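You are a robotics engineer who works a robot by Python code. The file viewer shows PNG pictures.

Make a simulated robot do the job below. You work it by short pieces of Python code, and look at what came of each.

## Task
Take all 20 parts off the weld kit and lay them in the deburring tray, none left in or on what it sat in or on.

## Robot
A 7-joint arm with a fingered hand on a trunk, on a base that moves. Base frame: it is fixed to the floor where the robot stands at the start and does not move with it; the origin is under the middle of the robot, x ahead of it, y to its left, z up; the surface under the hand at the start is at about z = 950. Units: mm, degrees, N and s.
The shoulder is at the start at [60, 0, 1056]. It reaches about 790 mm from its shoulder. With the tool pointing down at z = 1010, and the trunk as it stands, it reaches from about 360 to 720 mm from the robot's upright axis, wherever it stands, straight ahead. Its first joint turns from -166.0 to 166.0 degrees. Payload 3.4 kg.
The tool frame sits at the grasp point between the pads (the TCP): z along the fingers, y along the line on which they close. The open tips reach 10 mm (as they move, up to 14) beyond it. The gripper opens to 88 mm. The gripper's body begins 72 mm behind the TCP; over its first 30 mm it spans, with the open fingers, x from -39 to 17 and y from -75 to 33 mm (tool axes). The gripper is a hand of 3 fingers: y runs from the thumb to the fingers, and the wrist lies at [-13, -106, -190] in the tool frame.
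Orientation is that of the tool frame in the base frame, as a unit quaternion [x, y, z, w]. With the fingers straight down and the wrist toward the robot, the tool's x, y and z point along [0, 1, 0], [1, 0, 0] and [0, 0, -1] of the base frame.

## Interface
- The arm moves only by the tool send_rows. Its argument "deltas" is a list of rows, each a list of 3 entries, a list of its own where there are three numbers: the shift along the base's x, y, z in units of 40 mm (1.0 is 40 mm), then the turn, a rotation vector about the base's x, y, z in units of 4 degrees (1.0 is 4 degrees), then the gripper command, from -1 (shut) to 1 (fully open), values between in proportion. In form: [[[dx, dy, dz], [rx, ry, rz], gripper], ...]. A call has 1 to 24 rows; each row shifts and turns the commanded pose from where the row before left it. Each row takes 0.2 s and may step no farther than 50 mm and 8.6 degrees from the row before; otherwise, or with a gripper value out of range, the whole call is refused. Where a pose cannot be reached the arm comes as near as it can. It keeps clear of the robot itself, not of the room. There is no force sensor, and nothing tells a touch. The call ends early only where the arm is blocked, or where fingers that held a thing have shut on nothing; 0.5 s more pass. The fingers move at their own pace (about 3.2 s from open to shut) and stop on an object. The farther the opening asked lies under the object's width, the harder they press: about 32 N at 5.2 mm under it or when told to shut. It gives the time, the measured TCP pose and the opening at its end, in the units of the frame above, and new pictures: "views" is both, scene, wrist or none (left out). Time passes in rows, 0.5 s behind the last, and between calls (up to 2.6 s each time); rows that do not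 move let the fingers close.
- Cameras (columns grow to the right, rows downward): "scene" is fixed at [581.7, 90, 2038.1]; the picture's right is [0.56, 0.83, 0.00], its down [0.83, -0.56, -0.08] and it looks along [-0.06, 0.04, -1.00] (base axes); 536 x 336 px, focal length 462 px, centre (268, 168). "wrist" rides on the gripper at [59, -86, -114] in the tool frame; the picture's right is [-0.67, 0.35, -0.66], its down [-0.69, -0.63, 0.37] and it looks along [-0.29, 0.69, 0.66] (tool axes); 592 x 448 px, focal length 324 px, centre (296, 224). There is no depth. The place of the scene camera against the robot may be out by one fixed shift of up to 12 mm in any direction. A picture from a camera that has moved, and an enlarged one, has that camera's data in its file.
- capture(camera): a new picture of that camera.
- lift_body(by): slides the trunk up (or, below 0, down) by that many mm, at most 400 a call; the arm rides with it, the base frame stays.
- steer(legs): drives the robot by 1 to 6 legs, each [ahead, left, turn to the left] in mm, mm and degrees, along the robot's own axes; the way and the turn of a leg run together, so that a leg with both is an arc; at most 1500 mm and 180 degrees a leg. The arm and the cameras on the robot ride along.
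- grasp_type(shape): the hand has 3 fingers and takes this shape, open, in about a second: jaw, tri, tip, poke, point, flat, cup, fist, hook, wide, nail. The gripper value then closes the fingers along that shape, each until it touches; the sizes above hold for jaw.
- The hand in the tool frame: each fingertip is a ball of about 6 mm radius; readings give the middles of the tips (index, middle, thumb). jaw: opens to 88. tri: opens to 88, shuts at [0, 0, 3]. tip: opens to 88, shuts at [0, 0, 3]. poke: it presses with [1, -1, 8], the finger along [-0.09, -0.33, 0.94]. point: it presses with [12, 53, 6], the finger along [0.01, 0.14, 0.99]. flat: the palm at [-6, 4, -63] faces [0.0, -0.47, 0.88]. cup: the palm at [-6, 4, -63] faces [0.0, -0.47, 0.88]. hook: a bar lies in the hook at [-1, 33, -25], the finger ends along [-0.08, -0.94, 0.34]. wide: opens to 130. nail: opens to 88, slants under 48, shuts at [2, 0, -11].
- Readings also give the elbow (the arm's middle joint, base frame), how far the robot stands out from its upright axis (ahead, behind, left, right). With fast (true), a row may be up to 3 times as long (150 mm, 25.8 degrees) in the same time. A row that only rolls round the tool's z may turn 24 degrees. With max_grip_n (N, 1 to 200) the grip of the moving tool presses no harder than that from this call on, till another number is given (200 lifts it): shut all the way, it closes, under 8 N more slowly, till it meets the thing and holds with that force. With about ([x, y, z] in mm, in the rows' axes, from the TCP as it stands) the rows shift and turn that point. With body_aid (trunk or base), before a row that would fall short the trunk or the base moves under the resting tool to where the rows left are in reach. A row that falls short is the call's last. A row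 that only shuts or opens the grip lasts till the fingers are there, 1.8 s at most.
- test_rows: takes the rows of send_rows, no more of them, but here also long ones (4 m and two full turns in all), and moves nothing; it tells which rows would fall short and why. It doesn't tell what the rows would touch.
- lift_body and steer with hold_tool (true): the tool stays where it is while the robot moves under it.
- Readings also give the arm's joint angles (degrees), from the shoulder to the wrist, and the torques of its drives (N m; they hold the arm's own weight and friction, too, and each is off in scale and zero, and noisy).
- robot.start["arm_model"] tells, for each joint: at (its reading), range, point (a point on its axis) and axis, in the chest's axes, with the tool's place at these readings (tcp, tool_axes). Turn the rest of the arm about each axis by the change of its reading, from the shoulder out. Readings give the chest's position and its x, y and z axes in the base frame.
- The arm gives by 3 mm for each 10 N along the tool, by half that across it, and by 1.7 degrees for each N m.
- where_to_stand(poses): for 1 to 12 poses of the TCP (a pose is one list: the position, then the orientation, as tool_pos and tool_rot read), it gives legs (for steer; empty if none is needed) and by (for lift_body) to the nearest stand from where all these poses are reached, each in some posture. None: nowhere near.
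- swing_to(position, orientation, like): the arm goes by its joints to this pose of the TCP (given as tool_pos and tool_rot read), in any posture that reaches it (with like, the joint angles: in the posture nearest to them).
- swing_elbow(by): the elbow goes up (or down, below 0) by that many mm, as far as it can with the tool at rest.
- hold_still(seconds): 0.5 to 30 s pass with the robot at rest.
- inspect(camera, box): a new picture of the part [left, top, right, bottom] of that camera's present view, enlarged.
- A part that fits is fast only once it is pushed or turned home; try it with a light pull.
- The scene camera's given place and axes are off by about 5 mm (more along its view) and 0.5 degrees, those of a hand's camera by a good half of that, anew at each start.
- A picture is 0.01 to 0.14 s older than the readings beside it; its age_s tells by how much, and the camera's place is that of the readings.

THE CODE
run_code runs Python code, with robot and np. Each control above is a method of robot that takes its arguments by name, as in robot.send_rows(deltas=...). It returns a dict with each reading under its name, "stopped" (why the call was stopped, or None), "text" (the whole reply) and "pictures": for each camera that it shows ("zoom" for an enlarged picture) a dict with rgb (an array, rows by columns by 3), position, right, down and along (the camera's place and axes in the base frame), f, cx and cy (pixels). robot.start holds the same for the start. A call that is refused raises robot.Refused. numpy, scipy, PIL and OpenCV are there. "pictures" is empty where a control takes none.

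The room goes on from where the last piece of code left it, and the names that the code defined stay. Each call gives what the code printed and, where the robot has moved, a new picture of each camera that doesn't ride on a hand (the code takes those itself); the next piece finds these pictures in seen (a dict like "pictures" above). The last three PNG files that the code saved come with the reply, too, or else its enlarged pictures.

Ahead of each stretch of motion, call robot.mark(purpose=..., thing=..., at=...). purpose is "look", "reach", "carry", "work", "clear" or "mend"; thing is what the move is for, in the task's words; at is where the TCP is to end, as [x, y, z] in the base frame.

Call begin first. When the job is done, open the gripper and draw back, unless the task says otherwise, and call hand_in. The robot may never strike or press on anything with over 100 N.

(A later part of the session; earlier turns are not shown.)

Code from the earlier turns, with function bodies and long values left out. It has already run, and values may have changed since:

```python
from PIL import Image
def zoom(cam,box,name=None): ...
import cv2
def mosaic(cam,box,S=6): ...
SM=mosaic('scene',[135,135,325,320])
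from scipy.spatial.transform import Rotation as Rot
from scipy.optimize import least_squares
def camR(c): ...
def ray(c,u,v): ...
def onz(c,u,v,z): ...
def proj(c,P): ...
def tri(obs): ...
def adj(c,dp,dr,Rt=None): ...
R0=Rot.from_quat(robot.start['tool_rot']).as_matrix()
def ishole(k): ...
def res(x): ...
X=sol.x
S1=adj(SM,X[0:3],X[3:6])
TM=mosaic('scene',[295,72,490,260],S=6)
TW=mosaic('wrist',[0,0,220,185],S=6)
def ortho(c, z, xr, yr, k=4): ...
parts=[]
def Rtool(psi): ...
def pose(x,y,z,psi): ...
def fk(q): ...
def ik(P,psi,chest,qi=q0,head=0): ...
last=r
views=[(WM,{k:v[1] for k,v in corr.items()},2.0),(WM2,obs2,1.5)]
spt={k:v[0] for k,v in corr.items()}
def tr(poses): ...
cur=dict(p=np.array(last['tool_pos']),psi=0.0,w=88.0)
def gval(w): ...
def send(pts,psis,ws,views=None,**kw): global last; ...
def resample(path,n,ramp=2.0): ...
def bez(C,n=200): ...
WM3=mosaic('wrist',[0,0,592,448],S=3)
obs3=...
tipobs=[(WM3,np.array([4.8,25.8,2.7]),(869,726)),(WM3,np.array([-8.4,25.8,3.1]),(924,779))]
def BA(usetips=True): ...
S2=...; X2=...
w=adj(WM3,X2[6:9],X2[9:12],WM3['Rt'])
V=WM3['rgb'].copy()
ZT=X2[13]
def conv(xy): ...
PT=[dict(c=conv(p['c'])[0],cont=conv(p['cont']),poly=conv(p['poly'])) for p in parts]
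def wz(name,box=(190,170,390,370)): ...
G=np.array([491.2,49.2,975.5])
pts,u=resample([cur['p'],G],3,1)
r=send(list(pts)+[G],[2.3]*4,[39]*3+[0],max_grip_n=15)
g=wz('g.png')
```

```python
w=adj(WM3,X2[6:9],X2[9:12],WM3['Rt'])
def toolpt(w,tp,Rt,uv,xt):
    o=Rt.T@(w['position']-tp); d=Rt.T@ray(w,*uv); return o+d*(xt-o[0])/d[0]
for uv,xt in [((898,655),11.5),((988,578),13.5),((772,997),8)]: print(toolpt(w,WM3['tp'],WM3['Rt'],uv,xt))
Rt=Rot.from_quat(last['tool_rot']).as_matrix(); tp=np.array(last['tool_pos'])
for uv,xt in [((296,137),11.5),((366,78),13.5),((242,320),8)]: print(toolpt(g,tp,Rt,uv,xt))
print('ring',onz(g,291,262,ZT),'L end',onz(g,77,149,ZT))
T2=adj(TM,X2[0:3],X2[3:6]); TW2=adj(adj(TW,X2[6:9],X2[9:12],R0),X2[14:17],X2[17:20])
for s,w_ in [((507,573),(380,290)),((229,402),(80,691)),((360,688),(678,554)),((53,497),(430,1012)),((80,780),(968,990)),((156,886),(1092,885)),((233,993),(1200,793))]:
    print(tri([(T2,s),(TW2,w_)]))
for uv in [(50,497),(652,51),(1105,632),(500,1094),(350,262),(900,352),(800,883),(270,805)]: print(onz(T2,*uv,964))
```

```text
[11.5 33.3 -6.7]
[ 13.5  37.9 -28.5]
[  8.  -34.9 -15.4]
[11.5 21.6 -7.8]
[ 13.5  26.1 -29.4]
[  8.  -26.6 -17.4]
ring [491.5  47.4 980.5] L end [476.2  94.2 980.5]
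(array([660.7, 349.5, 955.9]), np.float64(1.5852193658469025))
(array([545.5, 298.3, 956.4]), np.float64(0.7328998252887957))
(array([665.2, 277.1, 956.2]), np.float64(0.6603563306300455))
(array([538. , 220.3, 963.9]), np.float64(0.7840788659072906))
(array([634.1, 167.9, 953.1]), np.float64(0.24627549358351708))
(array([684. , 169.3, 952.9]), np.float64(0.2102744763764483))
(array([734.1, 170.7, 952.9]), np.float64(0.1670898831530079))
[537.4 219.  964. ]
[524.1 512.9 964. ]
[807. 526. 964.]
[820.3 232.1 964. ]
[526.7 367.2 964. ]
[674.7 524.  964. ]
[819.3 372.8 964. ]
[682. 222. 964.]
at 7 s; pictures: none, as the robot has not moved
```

```python
from scipy.spatial import cKDTree
def R2(a): a=np.radians(a); return np.array([[np.cos(a),-np.sin(a)],[np.sin(a),np.cos(a)]])
def gp(c,psi,lat=1.8,al=0.0): return np.array(c)+R2(psi)@np.array([al,lat])
C=lambda i:PT[i]['c']
K=2.3
# id, name, grasp xy, yaw, opening, slot (centre of outline), yaw at placing
plan=[
(18,'steel ring',np.array([492.8,50.0]),K,32,(733,356),14),
(15,'rectangular tube',gp(C(15),K),K,41,(733,308),K),
(17,'brass bush',gp(C(17),-15),-15,27,(733,262),K),
(16,'copper gusset',np.array([500.0,-81.5]),K,33,(677,258),K),
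(14,'large hex nut',gp(C(14),K),K,38,(672,447),20),
(19,'angle piece',np.array([490.2,122.6]),90+K,18,(674,392),90+K),
(12,'square tube',gp(C(12),K),K,35,(677,308),K),
(13,'steel spacer',gp(C(13),-10),-10,30,(676,350),K),
(11,'T piece',np.array([549.6,50.0]),K,40,(616,486),10),
(9,'brass bush',gp(C(9),K),K,27,(618,442),K),
(8,'long rectangular tube',gp(C(8),K),K,31,(619,394),K),
(4,'channel piece',np.array([663.1,118.3]),K,47,(619,346),K),
(10,'oval tube',gp(C(10),-90+K),-90+K,31,(622,298),K),
(7,'small hex nut',gp(C(7),-30+K),-30+K,30,(624,253),K),
(5,'angle piece',np.array([625.1,-69.0]),K,16,(561,482),K),
(3,'unequal angle piece',np.array([665.5,-133.0]),K,17,(563,430),K),
(0,'square tube',gp(C(0),-45+K),-45+K,36,(565,382),K),
(2,'large steel ring',gp(C(2),-40),-40,42,(564,338),K),
(6,'half-round piece',np.array([611.5,-10.1]),-90+K,29,(568,292),K),
(1,'copper gusset',np.array([661.5,52.3]),-90+K,33,(570,250),K),
]
def hand2d(xy,psi,w):
    # discs (centre, radius) of the finger parts below the parts' tops
    D=[((w/2+6,5),6.3),((w/2+13.5,5),7),((w/2+6,-8.7),6.3),((w/2+13.5,-8.7),7),((-w/2-7,0),7.5),((-w/2-11.5,0),8)]
    return [(np.array(xy)+R2(psi)@np.array(c),r) for c,r in D]
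def clear(D,conts):
    if not conts: return 99,None
    v=[(min(np.linalg.norm(c-p,axis=1).min()-r for p,r in D),k) for k,c in conts.items()]; m=min(v); return round(m[0],1),m[1]
def placed(e):
    i,nm,gxy,ps,wo,sl,pp=e
    c=(PT[i]['cont']-gxy)@R2(pp-ps).T; mid=(c.min(0)+c.max(0))/2; t=np.array(sl)-mid
    return t,c+t
def check(plan,draw=True):
    kit={i:PT[i]['cont'] for i in range(20)};tray={}
    V=np.full((960,960,3),255,np.uint8); f=lambda a:np.stack([(535-a[:,1])*3,(835-a[:,0])*3],1).astype(np.int32)
    cv2.polylines(V,[f(np.array([[-138,-143],[-138,143],[138,143],[138,-143]])@R2(2.6).T+[672.3,372.7])],True,(0,0,0),2)
    for e in plan:
        i,nm,gxy,ps,wo,sl,pp=e; own={i:kit.pop(i)}
        t,c=placed(e); D=hand2d(gxy,ps,wo)
        q=(c-[672.3,372.7])@R2(2.6); wall=min(138-abs(q[:,0]).max(),143-abs(q[:,1]).max())
        wr=t+R2(pp)@np.array([-106,-13])-[120.5,161]; wg=gxy+R2(ps)@np.array([-106,-13])-[120.5,161]
        print(i,nm,'own',clear(D,own)[0],'kit',*clear(D,kit),'| tray',*clear(hand2d(t,pp,wo),tray),'part',*clear([(p,0) for p in c[::4]],tray),'wall',round(wall,1),'reach',round(np.linalg.norm(wg)),round(np.linalg.norm(wr)))
        tray[i]=c; cv2.fillPoly(V,[f(c)],(120,120,200)); cv2.putText(V,str(i),tuple(f(c).mean(0).astype(int).tolist()),0,0.7,(0,0,0),2)
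    Image.fromarray(V).save('lay.png')
check(plan)
```

```text
18 steel ring own 1.8 kit 6.2 11 | tray 99 None part 99 None wall 65.7 reach 296 538
15 rectangular tube own 5.3 kit 4.7 12 | tray 29.1 18 part 25.4 18 wall 65.4 reach 329 524
17 brass bush own 5.5 kit 4.7 10 | tray 23.4 15 part 28.5 15 wall 22.0 reach 394 514
16 copper gusset own 4.9 kit 8.4 13 | tray 9.0 17 part 37.4 17 wall 10.4 reach 378 460
14 large hex nut own 5.3 kit 7.6 19 | tray 79.9 18 part 82.6 18 wall 54.3 reach 327 515
19 angle piece own 4.0 kit 59.0 11 | tray -0.0 14 part 25.7 14 wall 108.8 reach 413 589
12 square tube own 4.8 kit 2.6 6 | tray 3.2 15 part 19.9 16 wall 65.7 reach 377 470
13 steel spacer own 5.1 kit 10.1 5 | tray 9.4 18 part 19.7 19 wall 110.5 reach 400 482
11 T piece own 4.7 kit 7.8 8 | tray 19.6 14 part 33.9 14 wall 13.0 reach 348 489
9 brass bush own 5.5 kit 6.1 4 | tray 5.5 14 part 23.4 11 wall 63.6 reach 384 473
8 long rectangular tube own 5.2 kit 4.2 1 | tray 4.4 19 part 20.5 9 wall 75.9 reach 401 449
4 channel piece own 5.1 kit 46.1 1 | tray 4.1 13 part 17.5 8 wall 65.5 reach 441 428
10 oval tube own 5.3 kit 38.8 5 | tray 7.1 12 part 18.7 4 wall 52.1 reach 463 414
7 small hex nut own 5.3 kit 13.3 3 | tray 6.1 16 part 16.0 10 wall 15.1 reach 471 405
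5 angle piece own 5.3 kit 1.8 0 | tray -0.8 11 part 25.0 11 wall 13.9 reach 470 463
3 unequal angle piece own 4.3 kit 34.8 0 | tray 24.2 8 part 17.7 5 wall 22.3 reach 539 415
0 square tube own 5.4 kit 21.3 2 | tray 6.2 8 part 16.0 3 wall 19.0 reach 494 396
2 large steel ring own 5.1 kit 15.0 6 | tray -4.0 4 part 16.3 0 wall 12.7 reach 472 375
6 half-round piece own 5.3 kit 38.3 1 | tray 9.1 10 part 13.3 2 wall 21.7 reach 478 361
1 copper gusset own 5.9 kit 99 None | tray 6.3 7 part 12.4 6 wall 7.4 reach 524 352
at 7 s; pictures: lay.png
```

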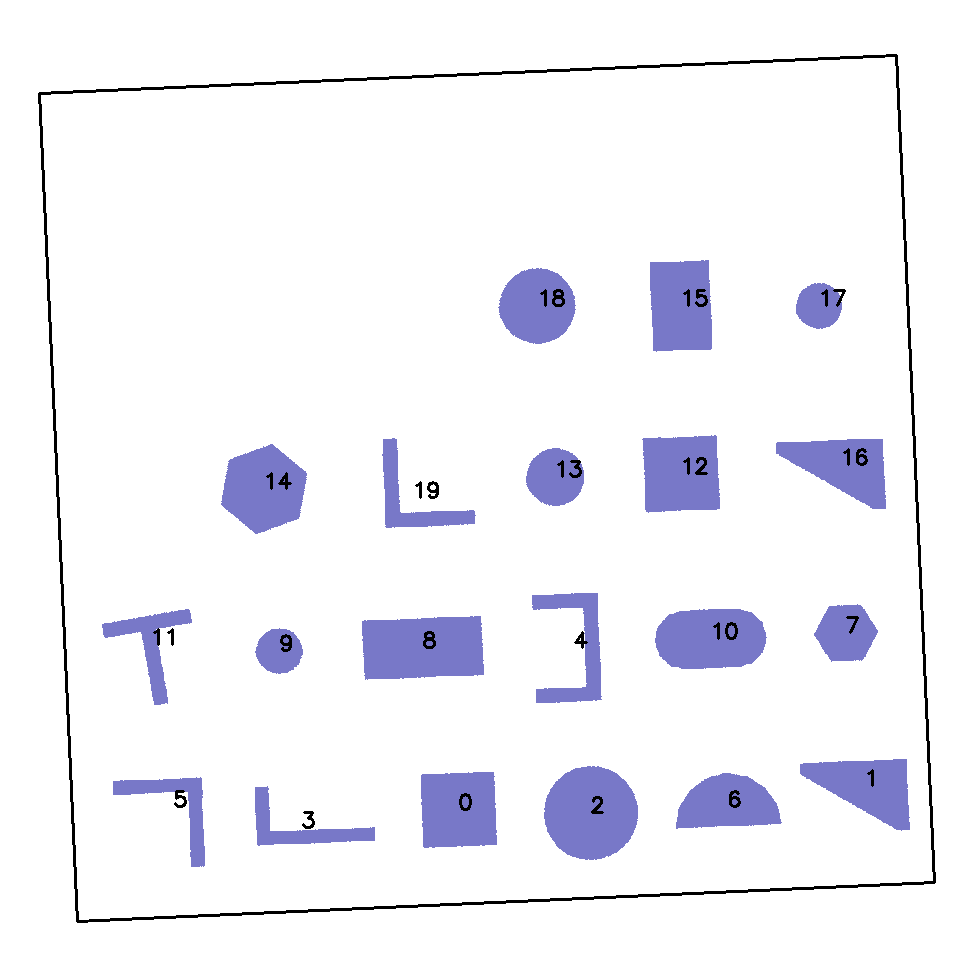

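```python
plan=[
(18,'steel ring',np.array([492.8,50.0]),K,32,(726,398),18),
(15,'rectangular tube',gp(C(15),K),K,41,(740,350),12),
(17,'brass bush',gp(C(17),-15),-15,27,(742,305),K),
(16,'copper gusset',np.array([500.0,-81.5]),K,33,(745,264),K),
(14,'large hex nut',gp(C(14),K),K,38,(680,468),35),
(19,'angle piece',np.array([490.2,122.6]),90+K,18,(670,408),35),
(12,'square tube',gp(C(12),K),K,35,(680,354),K),
(13,'steel spacer',gp(C(13),-10),-10,30,(688,308),K),
(11,'T piece',np.array([549.6,50.0]),K,40,(686,262),K),
(9,'brass bush',gp(C(9),K),K,27,(622,490),K),
(8,'long rectangular tube',gp(C(8),K),K,31,(616,442),K),
(4,'channel piece',np.array([663.1,118.3]),K,47,(628,304),K),
(7,'small hex nut',gp(C(7),-30+K),-30+K,30,(616,390),K),
(3,'unequal angle piece',np.array([665.5,-133.0]),K,17,(632,258),K),
(0,'square tube',gp(C(0),-45+K),-45+K,36,(622,348),K),
(5,'angle piece',np.array([625.1,-69.0]),K,16,(561,480),K),
(2,'large steel ring',gp(C(2),-35),-35,42,(561,422),-35),
(10,'oval tube',gp(C(10),-90+K),-90+K,31,(568,364),-90+K),
(6,'half-round piece',np.array([611.5,-10.1]),-90+K,29,(571,313),-90+K),
(1,'copper gusset',np.array([661.5,52.3]),-90+K,33,(574,262),-90+K),
]
check(plan)
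def arch(A,B,H=52,up=18,dn=22,a0=11,a1=8,vmax=47):
    A=np.array(A,float);B=np.array(B,float);zt=976+H
    A1=A+[0,0,up];B1=B+[0,0,dn]; d=B-A;d[2]=0;L=np.linalg.norm(d);d/=L;k=min(70,L/2)
    At=np.array([A[0],A[1],zt]);Bt=np.array([B[0],B[1],zt])
    path=np.vstack([np.linspace(A,A1,20)[:-1],bez([A1,At,At+k*d]),bez([Bt-k*d,Bt,B1]),np.linspace(B1,B,20)[1:]])
    s=np.r_[0,np.cumsum(np.linalg.norm(np.diff(path,axis=0),axis=1))];S=s[-1]
    ss=np.linspace(0,S,4001);m=(ss[1:]+ss[:-1])/2
    v=np.minimum(vmax,np.minimum(np.sqrt(2*a0*m),np.sqrt(2*a1*(S-m))));t=np.r_[0,np.cumsum(np.diff(ss)/v)]
    n=int(np.ceil(t[-1]));sk=np.interp(np.arange(1,n+1)/n*t[-1],t,ss)
    pts=np.stack([np.interp(sk,s,path[:,i]) for i in range(3)],1)
    return pts,np.clip((pts-A)@d/L,0,1)
def route(B,psi,**kw):
    vmax=47
    while True:
        pts,u=arch(cur['p'],B,vmax=vmax,**kw); ps=cur['psi']+(psi-cur['psi'])*u
        if np.abs(np.diff(np.r_[cur['psi'],ps])).max()<8.4: return pts,ps,u
        vmax-=1
def test(pts,psis):
    rows=[];p=cur['p'].copy();ps=cur['psi']
    for P,s in zip(pts,psis):
        rows.append([((np.array(P)-p)/40).tolist(),[0,0,float((s-ps)/4)],0]);p=np.array(P,float);ps=s
    t=robot.test_rows(deltas=rows)['text']
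    if not t.startswith('every row is in reach'): print(t); raise RuntimeError('reach')
t,_=placed(plan[0])
pts,ps,u=route([t[0],t[1],990],plan[0][6],dn=10); print(pts)
test(list(pts)+[[t[0],t[1],976]],list(ps)+[ps[-1]])
robot.mark(purpose='carry',thing='steel ring to the deburring tray',at=[t[0],t[1],977])
send(pts,ps,[0]*len(pts))
g=wz('g.png',(215,220,345,350))
```

```text
18 steel ring own 1.8 kit 6.2 11 | tray 99 None part 99 None wall 70.7 reach 296 545
15 rectangular tube own 5.3 kit 4.7 12 | tray 33.6 18 part 27.5 18 wall 55.4 reach 329 541
17 brass bush own 5.5 kit 4.7 10 | tray 24.7 15 part 26.9 15 wall 63.9 reach 394 532
16 copper gusset own 4.9 kit 8.4 13 | tray 34.4 17 part 17.6 17 wall 13.3 reach 378 528
14 large hex nut own 5.3 kit 7.6 19 | tray 62.5 18 part 56.2 18 wall 34.7 reach 327 535
19 angle piece own 4.0 kit 59.0 11 | tray 6.3 18 part 23.3 18 wall 94.5 reach 413 512
12 square tube own 4.8 kit 2.6 6 | tray 6.7 15 part 28.3 19 wall 111.5 reach 377 487
13 steel spacer own 5.1 kit 10.1 5 | tray 10.9 17 part 24.3 12 wall 68.0 reach 400 480
11 T piece own 4.7 kit 7.8 8 | tray 7.7 16 part 22.5 13 wall 16.4 reach 348 467
9 brass bush own 5.5 kit 6.1 4 | tray 14.5 14 part 41.0 14 wall 15.8 reach 384 505
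8 long rectangular tube own 5.2 kit 4.2 1 | tray 19.0 14 part 20.3 9 wall 51.3 reach 401 472
4 channel piece own 5.1 kit 46.1 1 | tray 7.1 13 part 32.6 13 wall 65.5 reach 441 422
7 small hex nut own 5.3 kit 13.1 10 | tray 0.8 19 part 21.7 8 wall 73.3 reach 471 445
3 unequal angle piece own 4.3 kit 34.8 0 | tray 17.0 11 part 15.7 4 wall 10.5 reach 539 407
0 square tube own 5.4 kit 16.7 5 | tray 7.5 12 part 19.4 7 wall 74.4 reach 494 432
5 angle piece own 5.3 kit 36.9 2 | tray 11.2 8 part 30.4 8 wall 15.9 reach 470 462
2 large steel ring own 5.1 kit 12.2 6 | tray 11.6 7 part 27.6 5 wall 13.4 reach 469 467
10 oval tube own 5.3 kit 95.1 6 | tray 8.3 2 part 23.3 0 wall 14.9 reach 463 531
6 half-round piece own 5.3 kit 38.3 1 | tray 7.7 10 part 22.0 4 wall 17.0 reach 478 505
1 copper gusset own 5.9 kit 99 None | tray 7.8 6 part 31.1 3 wall 17.1 reach 524 478
[[ 491.2   49.2  980.9]
 [ 491.3   49.3  996.3]
 [ 498.5   60.1 1016.9]
 [ 517.1   87.8 1026.8]
 [ 541.3  124.  1028. ]
 [ 566.1  161.1 1028. ]
 [ 591.   198.2 1028. ]
 [ 615.8  235.3 1028. ]
 [ 640.6  272.3 1028. ]
 [ 665.4  309.4 1028. ]
 [ 687.7  342.7 1028. ]
 [ 706.   369.9 1025.9]
 [ 719.6  390.2 1018.6]
 [ 726.1  400.  1005.2]
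 [ 726.5  400.6  994. ]
 [ 726.5  400.6  990. ]]
t 11.8 n 16 pos [727.4, 400.0, 990.2] err [ 0.9 -0.6  0.2] rot [ 0.  -0.2 -0. ] w 17.6 [[5.0, 13.3, 3.9], [-8.5, 14.7, 2.3], [-0.2, -17.4, 2.2]]
at 12 s; pictures: scene, lay.png, g.png
```

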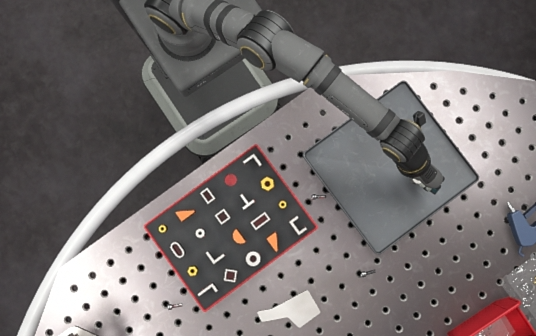

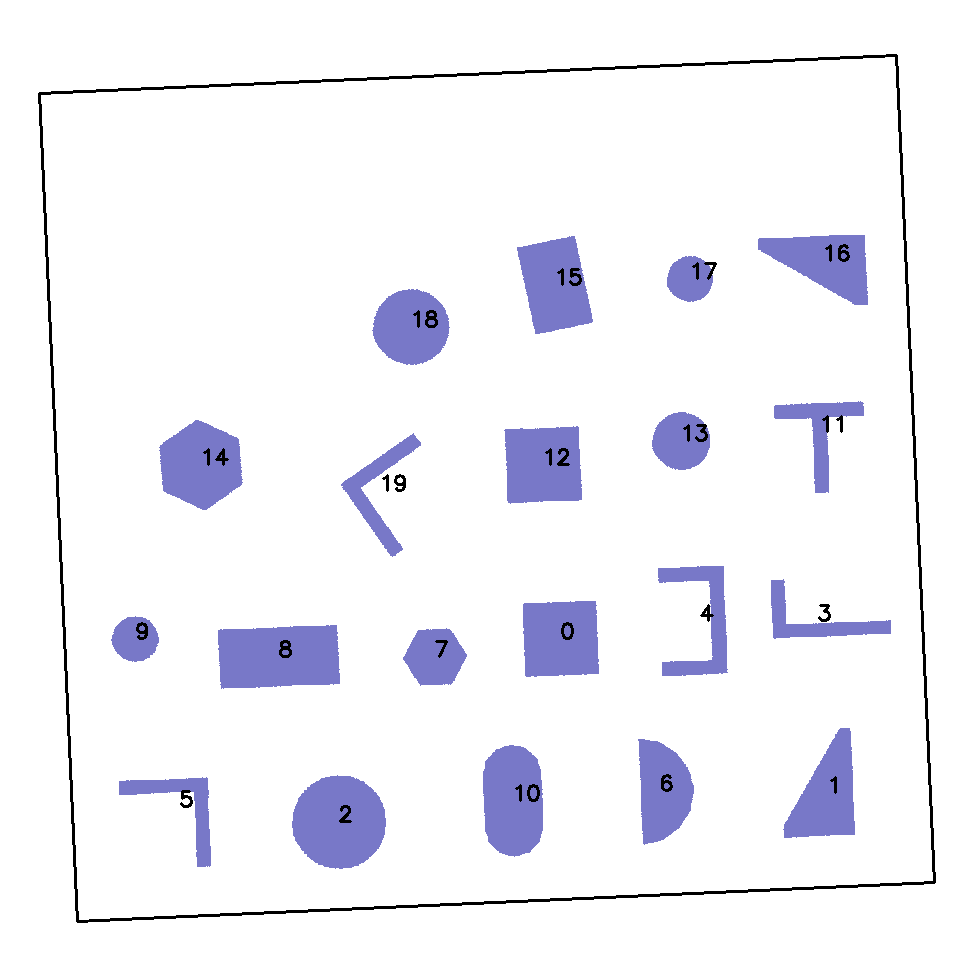

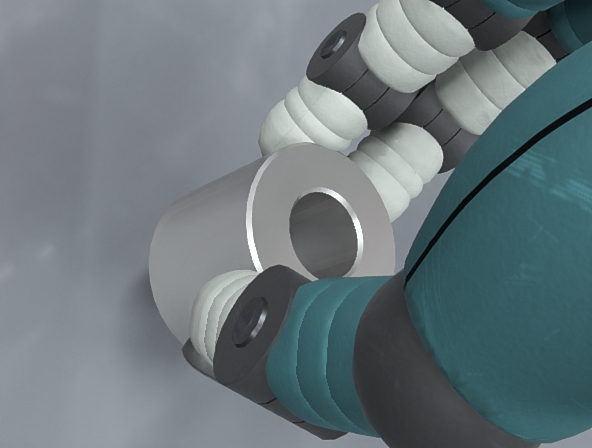

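```python
ztop=last['tool_pos'][2]+(ZT-976.2)
c=onz(g,326,235,ztop); print(c)
V=cv2.resize(g['rgb'],None,fx=2,fy=2); a=np.linspace(0,2*np.pi,80)
for dz,col in [(0,(255,0,0)),(22,(0,200,0)),(25,(0,0,255))]:
    uv=proj(g,np.c_[c[0]+12.5*np.cos(a),c[1]+12.5*np.sin(a),np.full(80,ztop-dz)])
    cv2.polylines(V,[(uv*2).astype(np.int32)],True,col,1)
Image.fromarray(V).save('v.png')
```

```text
[724.3 398.5 994.5]
at 12 s; pictures: v.png
```

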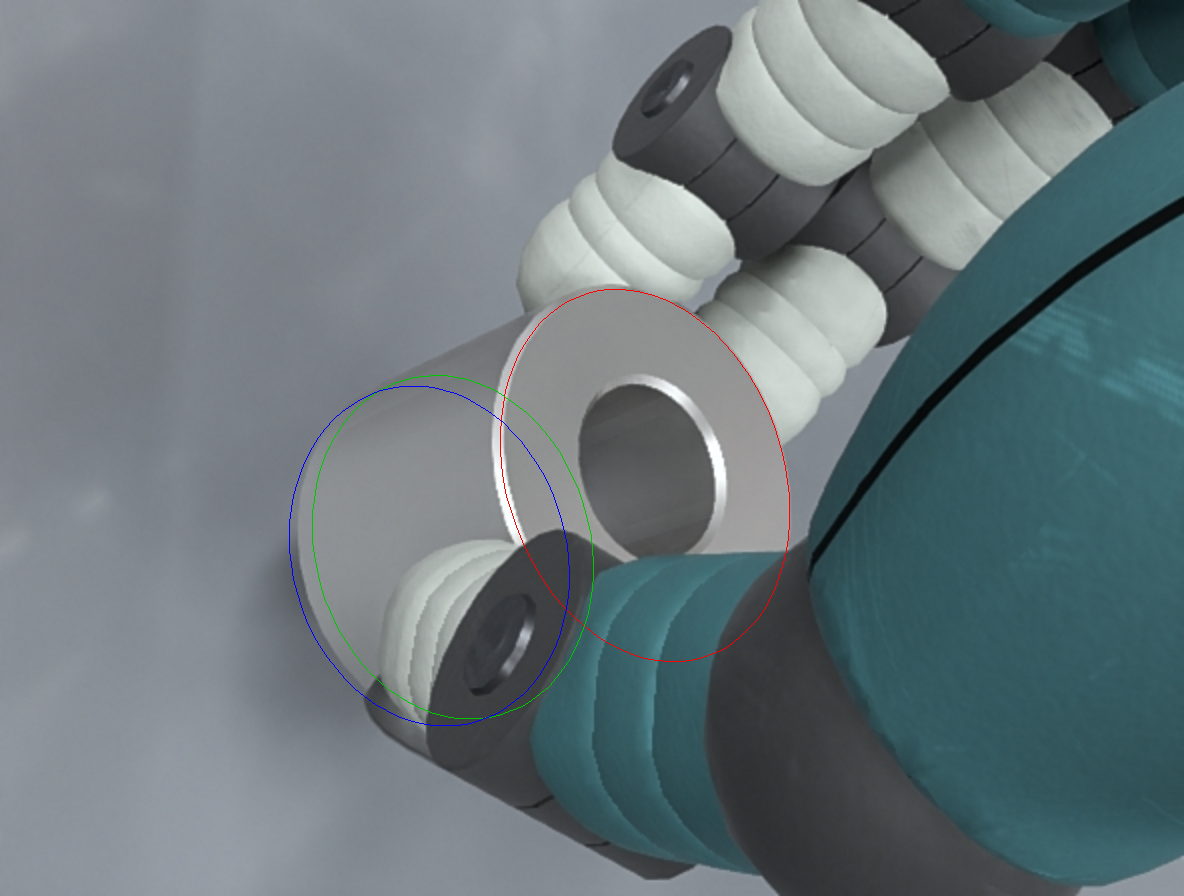

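```python
B=np.array([cur['p'][0],cur['p'][1],976.0])
send([B+[0,0,5],B,B],[cur['psi']]*3,[0,0,36])
ZG=975.5
def pick(e,fwd=1.0,force=15,close=True,dz=0):
    i,nm,gxy,ps,wo,sl,pp=e
    q=gxy+R2(ps)@[fwd,0]; B=np.array([q[0],q[1],ZG+dz])
    pts,pss,u=route(B,ps,H=44,up=18,dn=22)
    test(pts,pss)
    ws=[cur['w'] if (k<3) else wo for k in range(len(pts))]
    robot.mark(purpose='reach',thing=nm+' on the weld kit',at=B.round(1).tolist())
    if close: send(list(pts)+[B,B],list(pss)+[ps,ps],ws+[wo,0],max_grip_n=force)
    else: send(list(pts),list(pss),ws,max_grip_n=force)
    cur['zg']=last['tool_pos'][2]
def place(e,fwd=1.0,wr=None):
    i,nm,gxy,ps,wo,sl,pp=e
    t,_=placed(e); t=t+R2(pp)@[fwd,0]; B=np.array([t[0],t[1],cur['zg']])
    pts,pss,u=route(B,pp,H=52,up=20,dn=26)
    test(pts,pss)
    robot.mark(purpose='carry',thing=nm+' to the deburring tray',at=B.round(1).tolist())
    send(list(pts)+[B,B],list(pss)+[pp,pp],[0]*(len(pts)+1)+[wr or wo])
pick(plan[1])
g=wz('g.png'); s=zoom('scene',[130,60,490,320],'s.png')
```

```text
t 13.5 n 3 pos [726.9, 399.7, 976.8] err [ 0.4 -0.9  0.8] rot [ 0.  -0.2 -0. ] w 36.1 [[4.5, 24.7, 3.2], [-8.7, 24.8, 3.0], [-0.2, -24.8, 1.9]] 
t 19.7 n 19 pos [496.0, -14.1, 975.4] err [ 0.9 -1.1 -0.1] rot [-0.3 -0.2  0.1] w 25.3 [[5.0, 18.5, 2.9], [-9.0, 18.7, 3.2], [0.4, -19.7, 1.8]]
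at 20 s; pictures: scene, g.png, s.png
```

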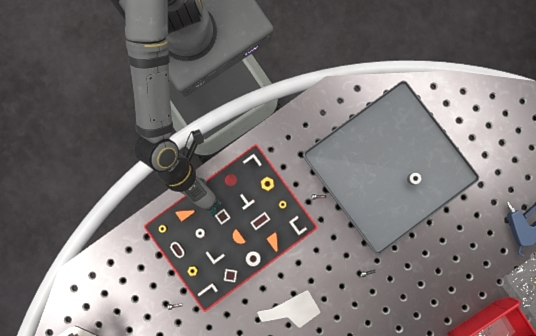

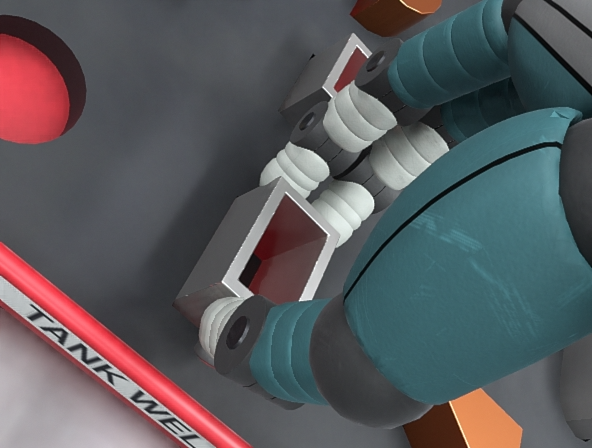

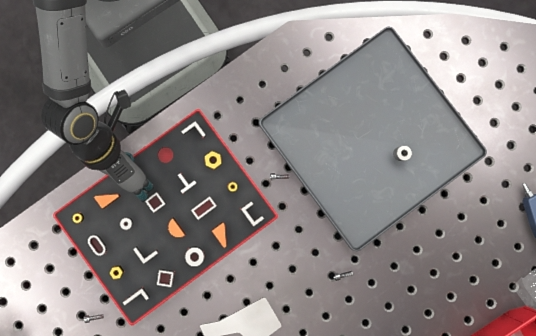

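```python
done=[18]
def look():
    g=wz(None,(170,160,400,380)); V=g['rgb'].copy()
    for i in range(20):
        if i in done: continue
        P=np.c_[PT[i]['poly'],np.full(len(PT[i]['poly']),ZT)]
        if (((P-g['position'])@g['along'])>30).all(): cv2.polylines(V,[proj(g,P).round().astype(np.int32)],True,(0,255,0),1)
    Image.fromarray(V).save('g.png')
    a=adj(zoom('scene',[135,135,325,320]),X2[0:3],X2[3:6]); b=adj(zoom('scene',[295,72,490,260]),X2[0:3],X2[3:6])
    A=ortho(a,ZT,(440,830),(-180,180),2);B=ortho(b,ZT,(440,830),(210,535),2)
    for i in range(20):
        if i not in done: cv2.polylines(A,[np.stack([(180-PT[i]['poly'][:,1])*2,(830-PT[i]['poly'][:,0])*2],1).round().astype(np.int32)],True,(0,255,0),1)
    Image.fromarray(np.hstack([B,A])).save('s.png')
    return g
place(plan[1]); done.append(15)
pick(plan[2],fwd=2.0)
g=look()
```

```text
t 24.7 n 18 pos [739.4, 352.9, 974.1] err [-1.2  1.  -1.3] rot [-0.3  0.1  0. ] w 40.1 [[4.6, 25.9, 3.2], [-10.2, 26.6, 3.2], [0.0, -26.4, 2.0]] 
t 30.9 n 20 pos [501.4, -139.4, 974.7] err [-0.2 -1.2 -0.8] rot [-0.1 -0.4  0. ] w 7.2 [[5.2, 9.1, 3.4], [-9.4, 9.2, 4.0], [-0.7, -11.0, 2.0]]
at 31 s; pictures: scene, g.png, s.png
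```

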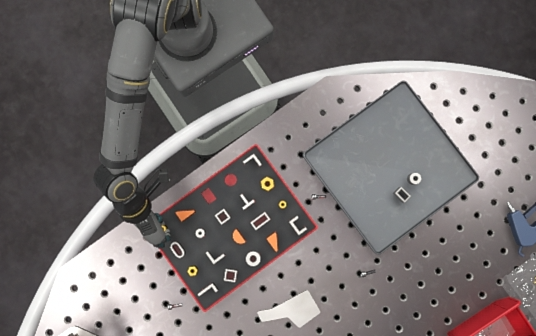

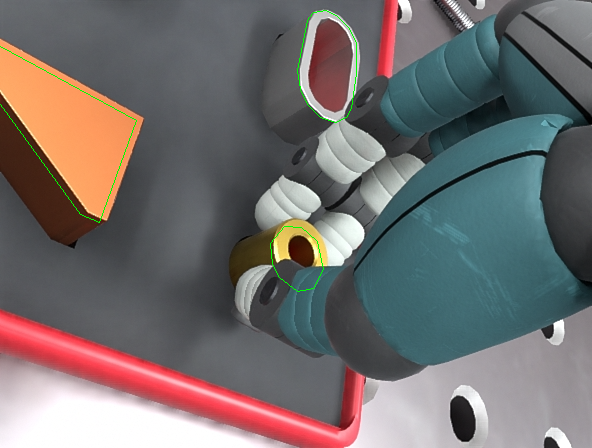

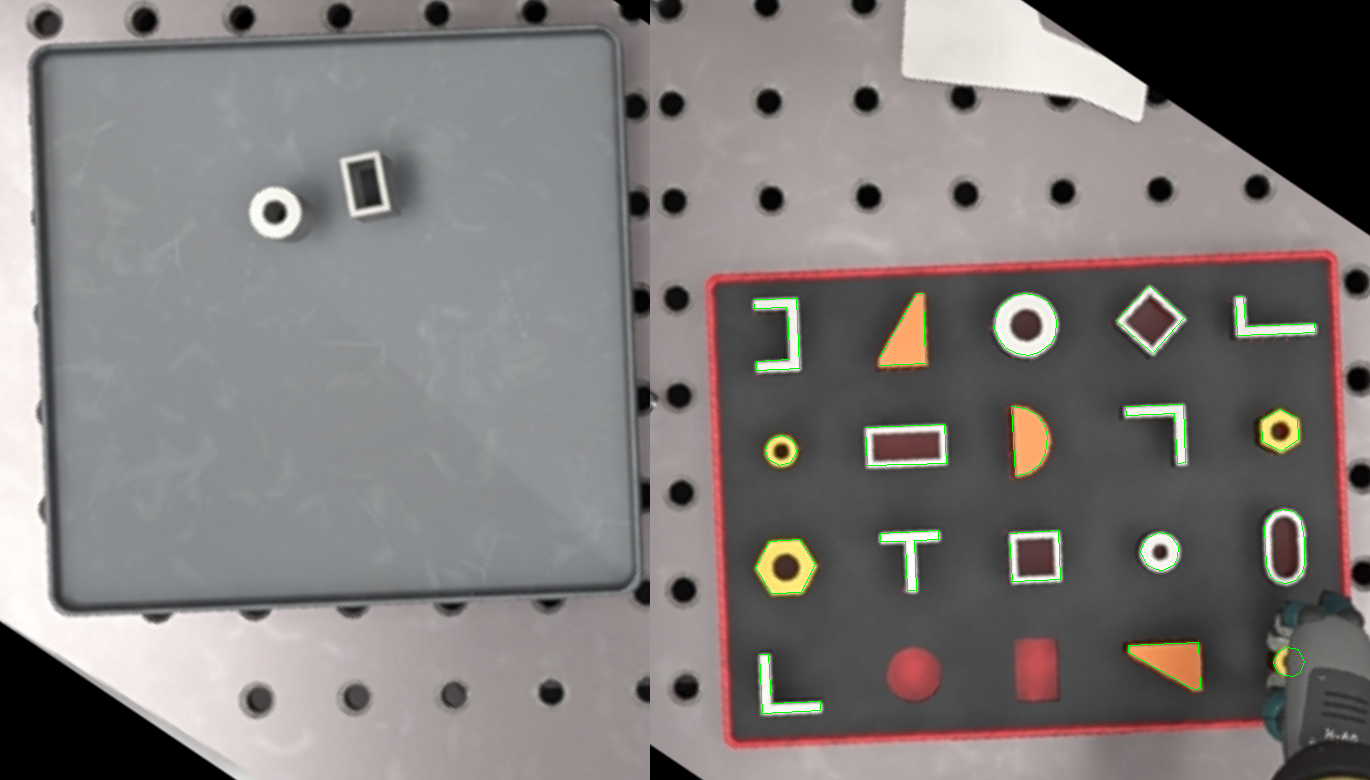

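```python
place(plan[2],fwd=2.0); done.append(17)
plan[3]=(16,'copper gusset',np.array([499.3,-81.5]),-6,32,(744,265),-3)
pick(plan[3],fwd=1.0)
g=look()
```

```text
t 36.7 n 20 pos [743.6, 306.1, 975.3] err [-0.4 -0.7  0.6] rot [-0.2 -0.2  0.1] w 24.7 [[4.9, 19.5, 3.5], [-8.5, 20.0, 3.9], [0.0, -20.5, 3.1]] 
t 41.6 n 19 pos [500.2, -81.3, 973.7] err [-0.1  0.3 -1.8] rot [-0.1  0.1 -0.2] w 12.9 [[5.1, 11.7, 3.3], [-8.9, 14.0, 3.8], [1.0, -12.5, 1.7]]
at 42 s; pictures: scene, g.png, s.png
```

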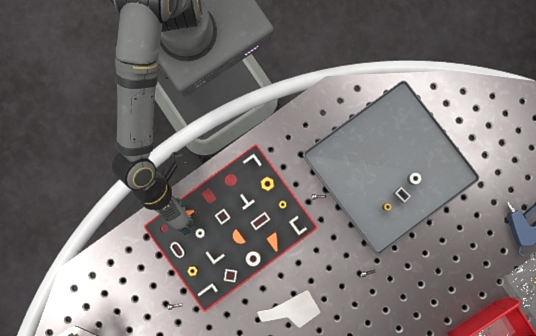

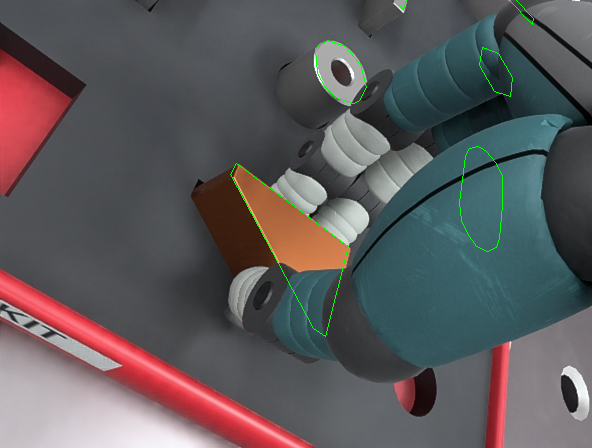

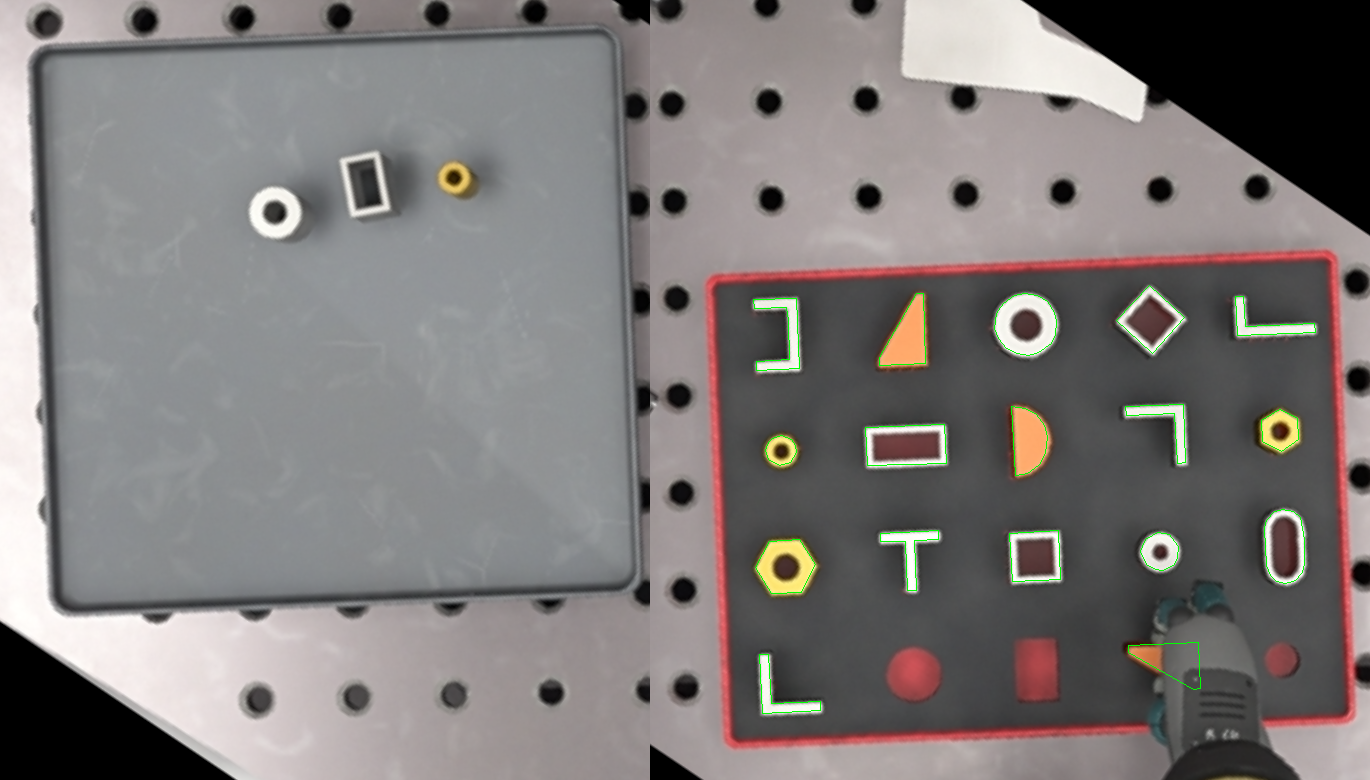

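```python
cur['zg']=974.5
place(plan[3],fwd=1.0); done.append(16)
wz('p.png')
pick(plan[4],fwd=1.5)
g=look()
```

```text
t 46.4 n 18 pos [746.7, 259.9, 974.8] err [ 0.2 -0.9  0.3] rot [ 0.2 -0.1 -0.2] w 32.1 [[5.1, 20.5, 2.1], [-9.8, 22.0, 2.5], [0.8, -22.9, 2.3]] 
t 50.9 n 14 pos [547.3, 112.8, 975.8] err [-1.2 -1.4  0.3] rot [-0.   0.2 -0.2] w 23.0 [[4.5, 17.2, 2.9], [-9.3, 18.0, 2.9], [-0.9, -16.9, 2.6]]
at 51 s; pictures: scene, p.png, g.png, s.png
```

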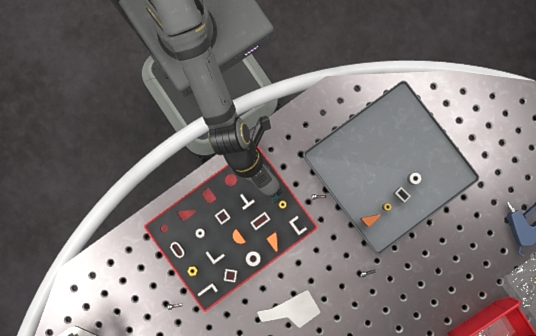

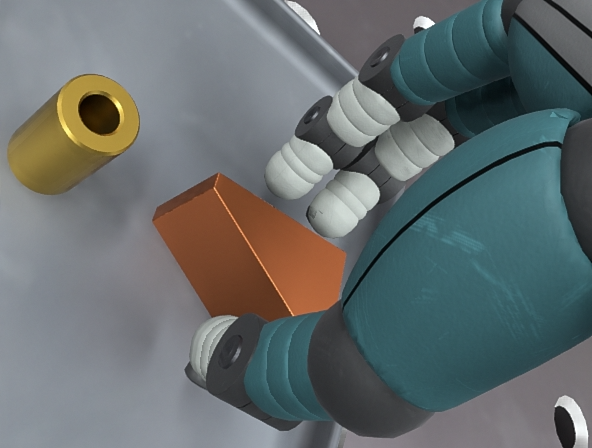

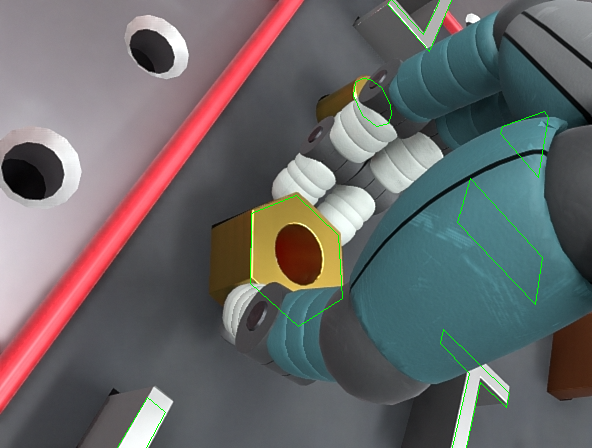

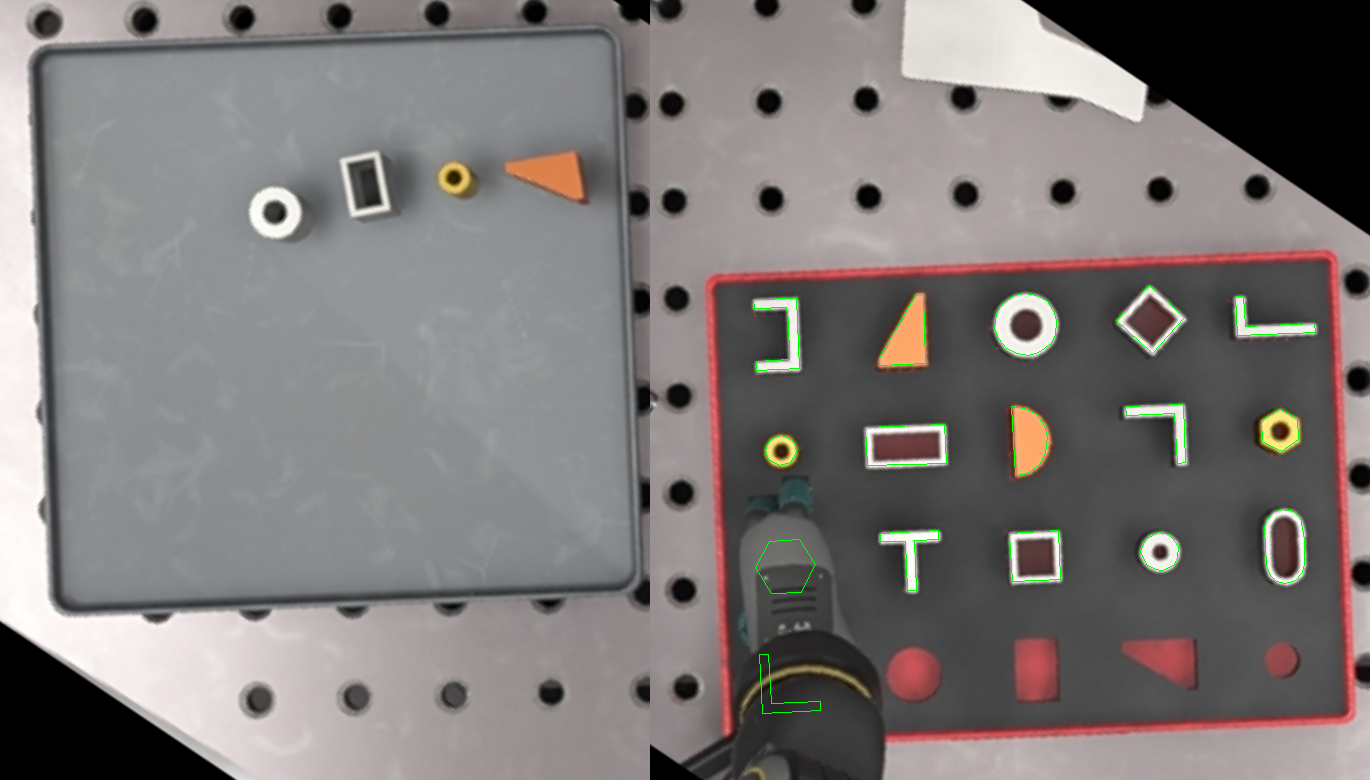

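```python
place(plan[4],fwd=1.5); done.append(14)
plan[5]=(19,'angle piece',np.array([490.8,122.6]),90+K,19,(673,410),35)
pick(plan[5],fwd=0.5)
print(last['text'])
g=look()
```

```text
t 55.3 n 17 pos [680.5, 469.3, 975.7] err [ 0.3 -1.  -0.1] rot [ 0.3 -0.  -0.3] w 36.6 [[5.4, 24.9, 3.7], [-8.9, 25.1, 3.4], [0.1, -24.7, 2.8]] 
t 60.7 n 17 pos [490.8, 122.8, 975.3] err [ 0.  -0.3 -0.2] rot [ 0.  -0.2 -0.1] w 0.0 [[3.2, 5.6, 3.1], [-10.5, 6.5, 3.9], [0.0, -5.7, 2.4]] 
t: 60.7
tool_pos: [490.8, 122.8, 975.3]
tool_rot: [-0.019, 1.0, 0.0, 0.002]
width: 0.0
shape: jaw
fingertips: [[3.2, 5.6, 3.1], [-10.5, 6.5, 3.9], [0.0, -5.7, 2.4]]
joint angles: [31.2, 21.5, 13.3, 98.2, 30.3, 77.0, -121.8]
joint torques: [-0.75, -6.97, 1.75, -3.54, 1.02, 0.12, 0.11]
elbow: [232.1, 102.1, 1286.0]
joints allow a turn about the tool's z of: [90.0, -110.0]
trunk travel left (down, up): [-529.0, 61.0]
robot x, y, heading: [58.1, 162.9, -0.1]
stands out: [497.0, 268.0, 278.0, 278.0]
chest position: [59.6, 159.5, 1056.7]
chest axes: [[1.0, 0.0001, 0.0003], [-0.0001, 1.0, -0.0001], [-0.0003, 0.0001, 1.0]]
at 61 s; pictures: scene, g.png, s.png
```

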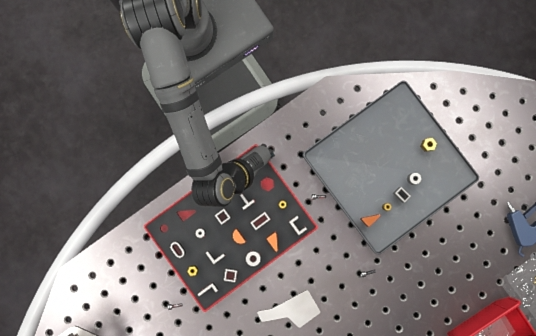

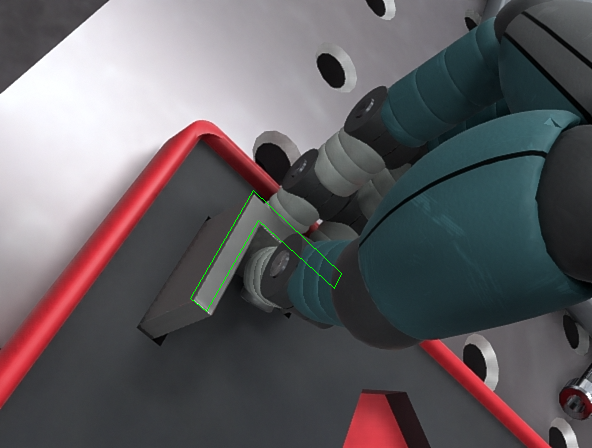

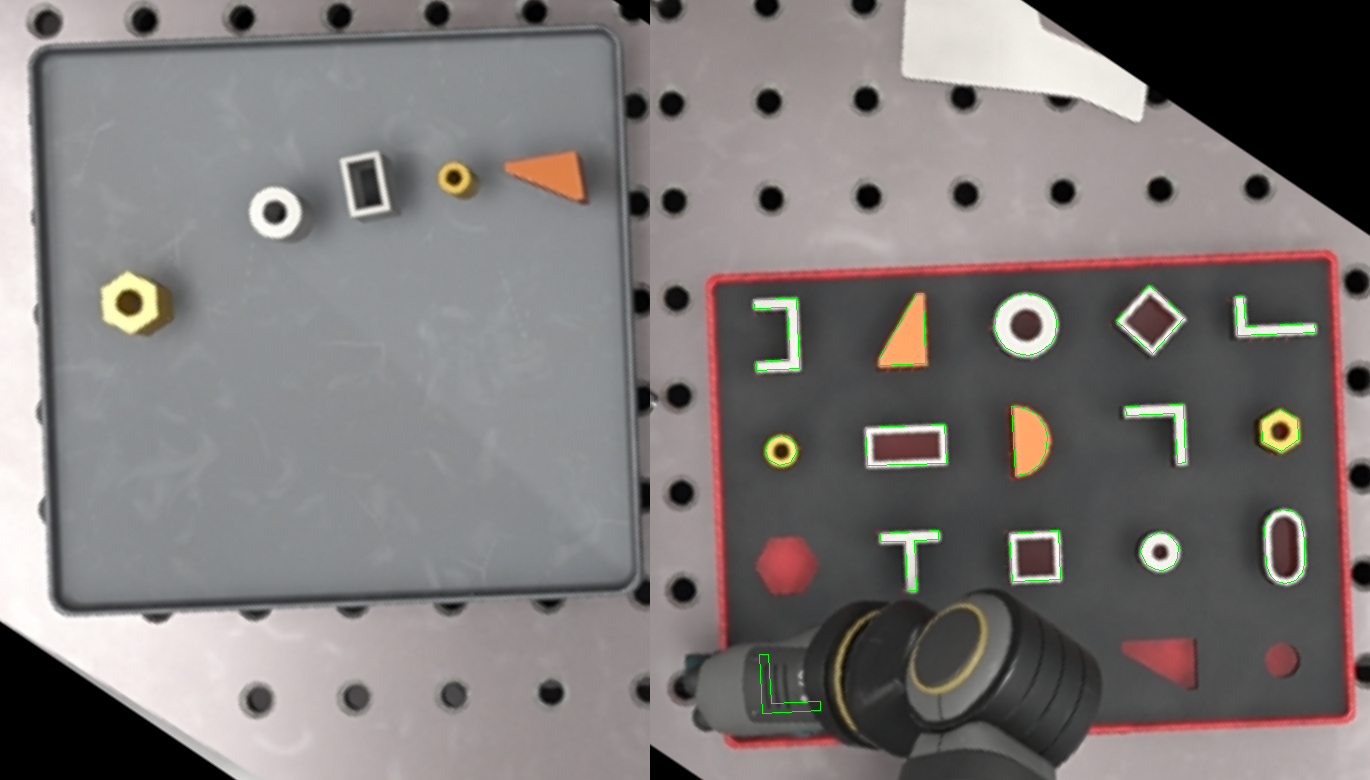

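```python
place(plan[5],fwd=0.5); done.append(19)
g=look()
```

```text
t 65.5 n 16 pos [684.2, 410.2, 975.7] err [-0.7  1.9  0.4] rot [ 0.2 -0.2  0.3] w 18.3 [[4.7, 15.0, 3.3], [-11.0, 15.3, 3.3], [0.1, -15.9, 2.2]]
at 66 s; pictures: scene, g.png, s.png
```

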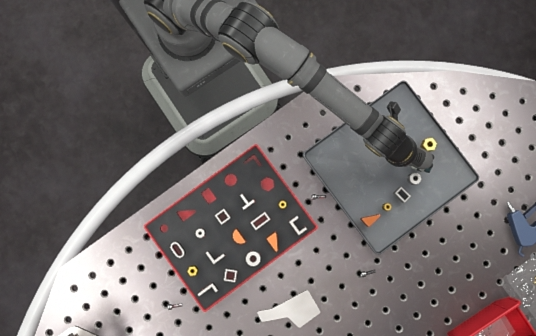

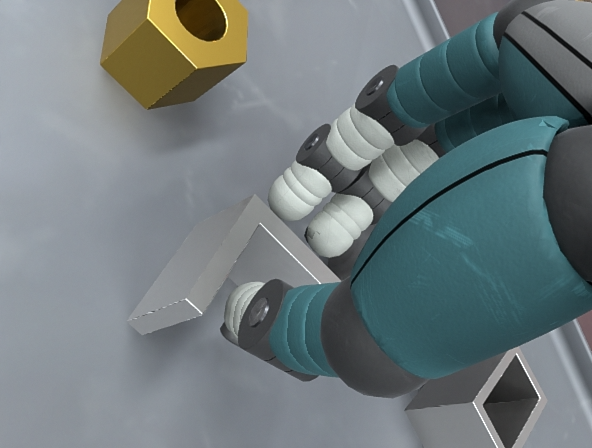

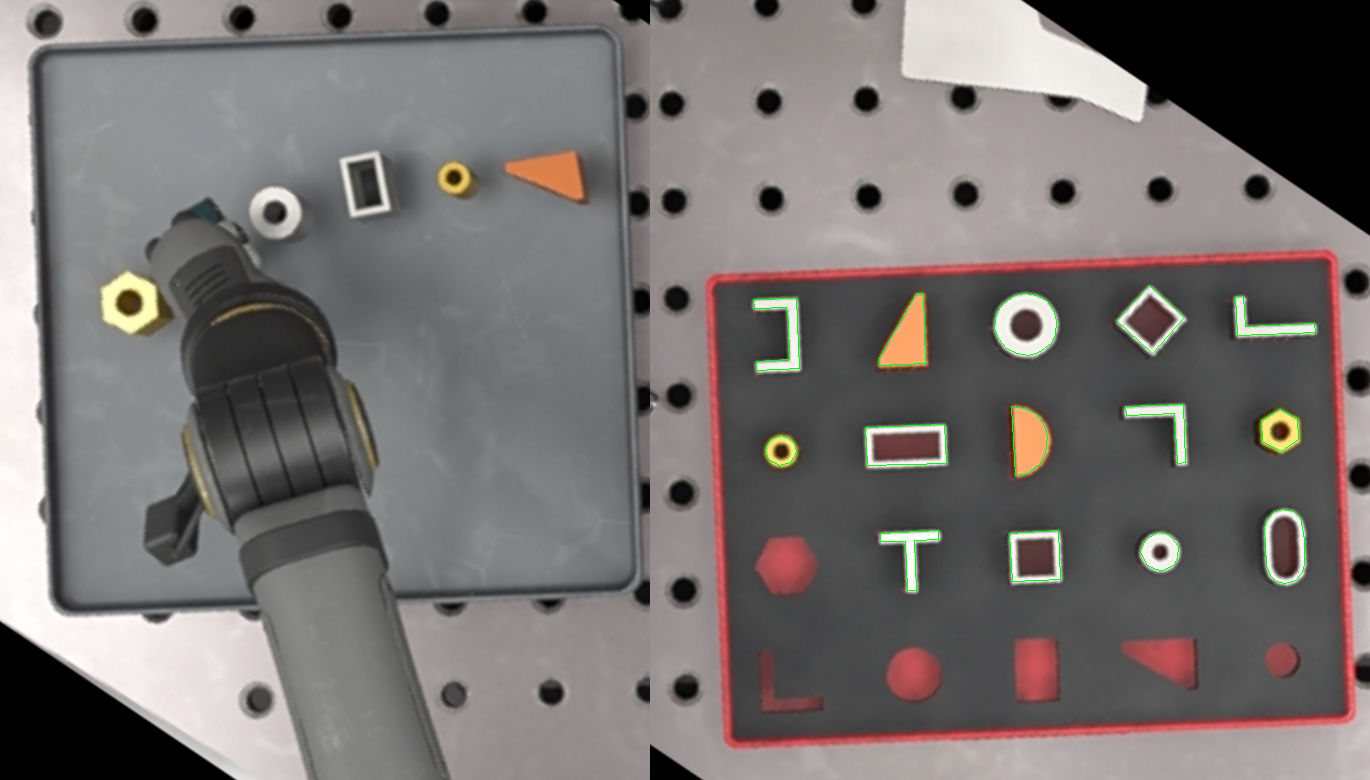

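```python
plan[6]=(12,'square tube',gp(C(12),K,lat=1.0),K,34,(680,354),K)
pick(plan[6],fwd=0.5); wz('p.png')
assert 18<last['width']<25
place(plan[6],fwd=0.5); done.append(12)
pick(plan[7],fwd=1.8)
g=look()
```

```text
t 71.1 n 18 pos [553.4, -13.1, 974.8] err [ 0.9 -1.6 -0.7] rot [-0.3 -0.  -0. ] w 19.9 [[5.6, 15.3, 2.8], [-8.7, 16.7, 2.8], [-0.4, -17.0, 2.4]] 
t 75.5 n 17 pos [680.3, 355.3, 973.9] err [-0.2  0.4 -0.9] rot [-0.1 -0.2 -0. ] w 33.5 [[5.9, 21.9, 3.4], [-9.2, 22.8, 2.7], [0.5, -23.3, 2.5]] 
t 80.7 n 18 pos [558.2, -73.1, 975.4] err [ 1.5  0.2 -0.1] rot [-0.1 -0.1 -0.1] w 12.2 [[5.0, 9.2, 2.9], [-9.7, 11.4, 3.1], [-0.3, -13.8, 2.4]]
at 81 s; pictures: scene, p.png, g.png, s.png
```

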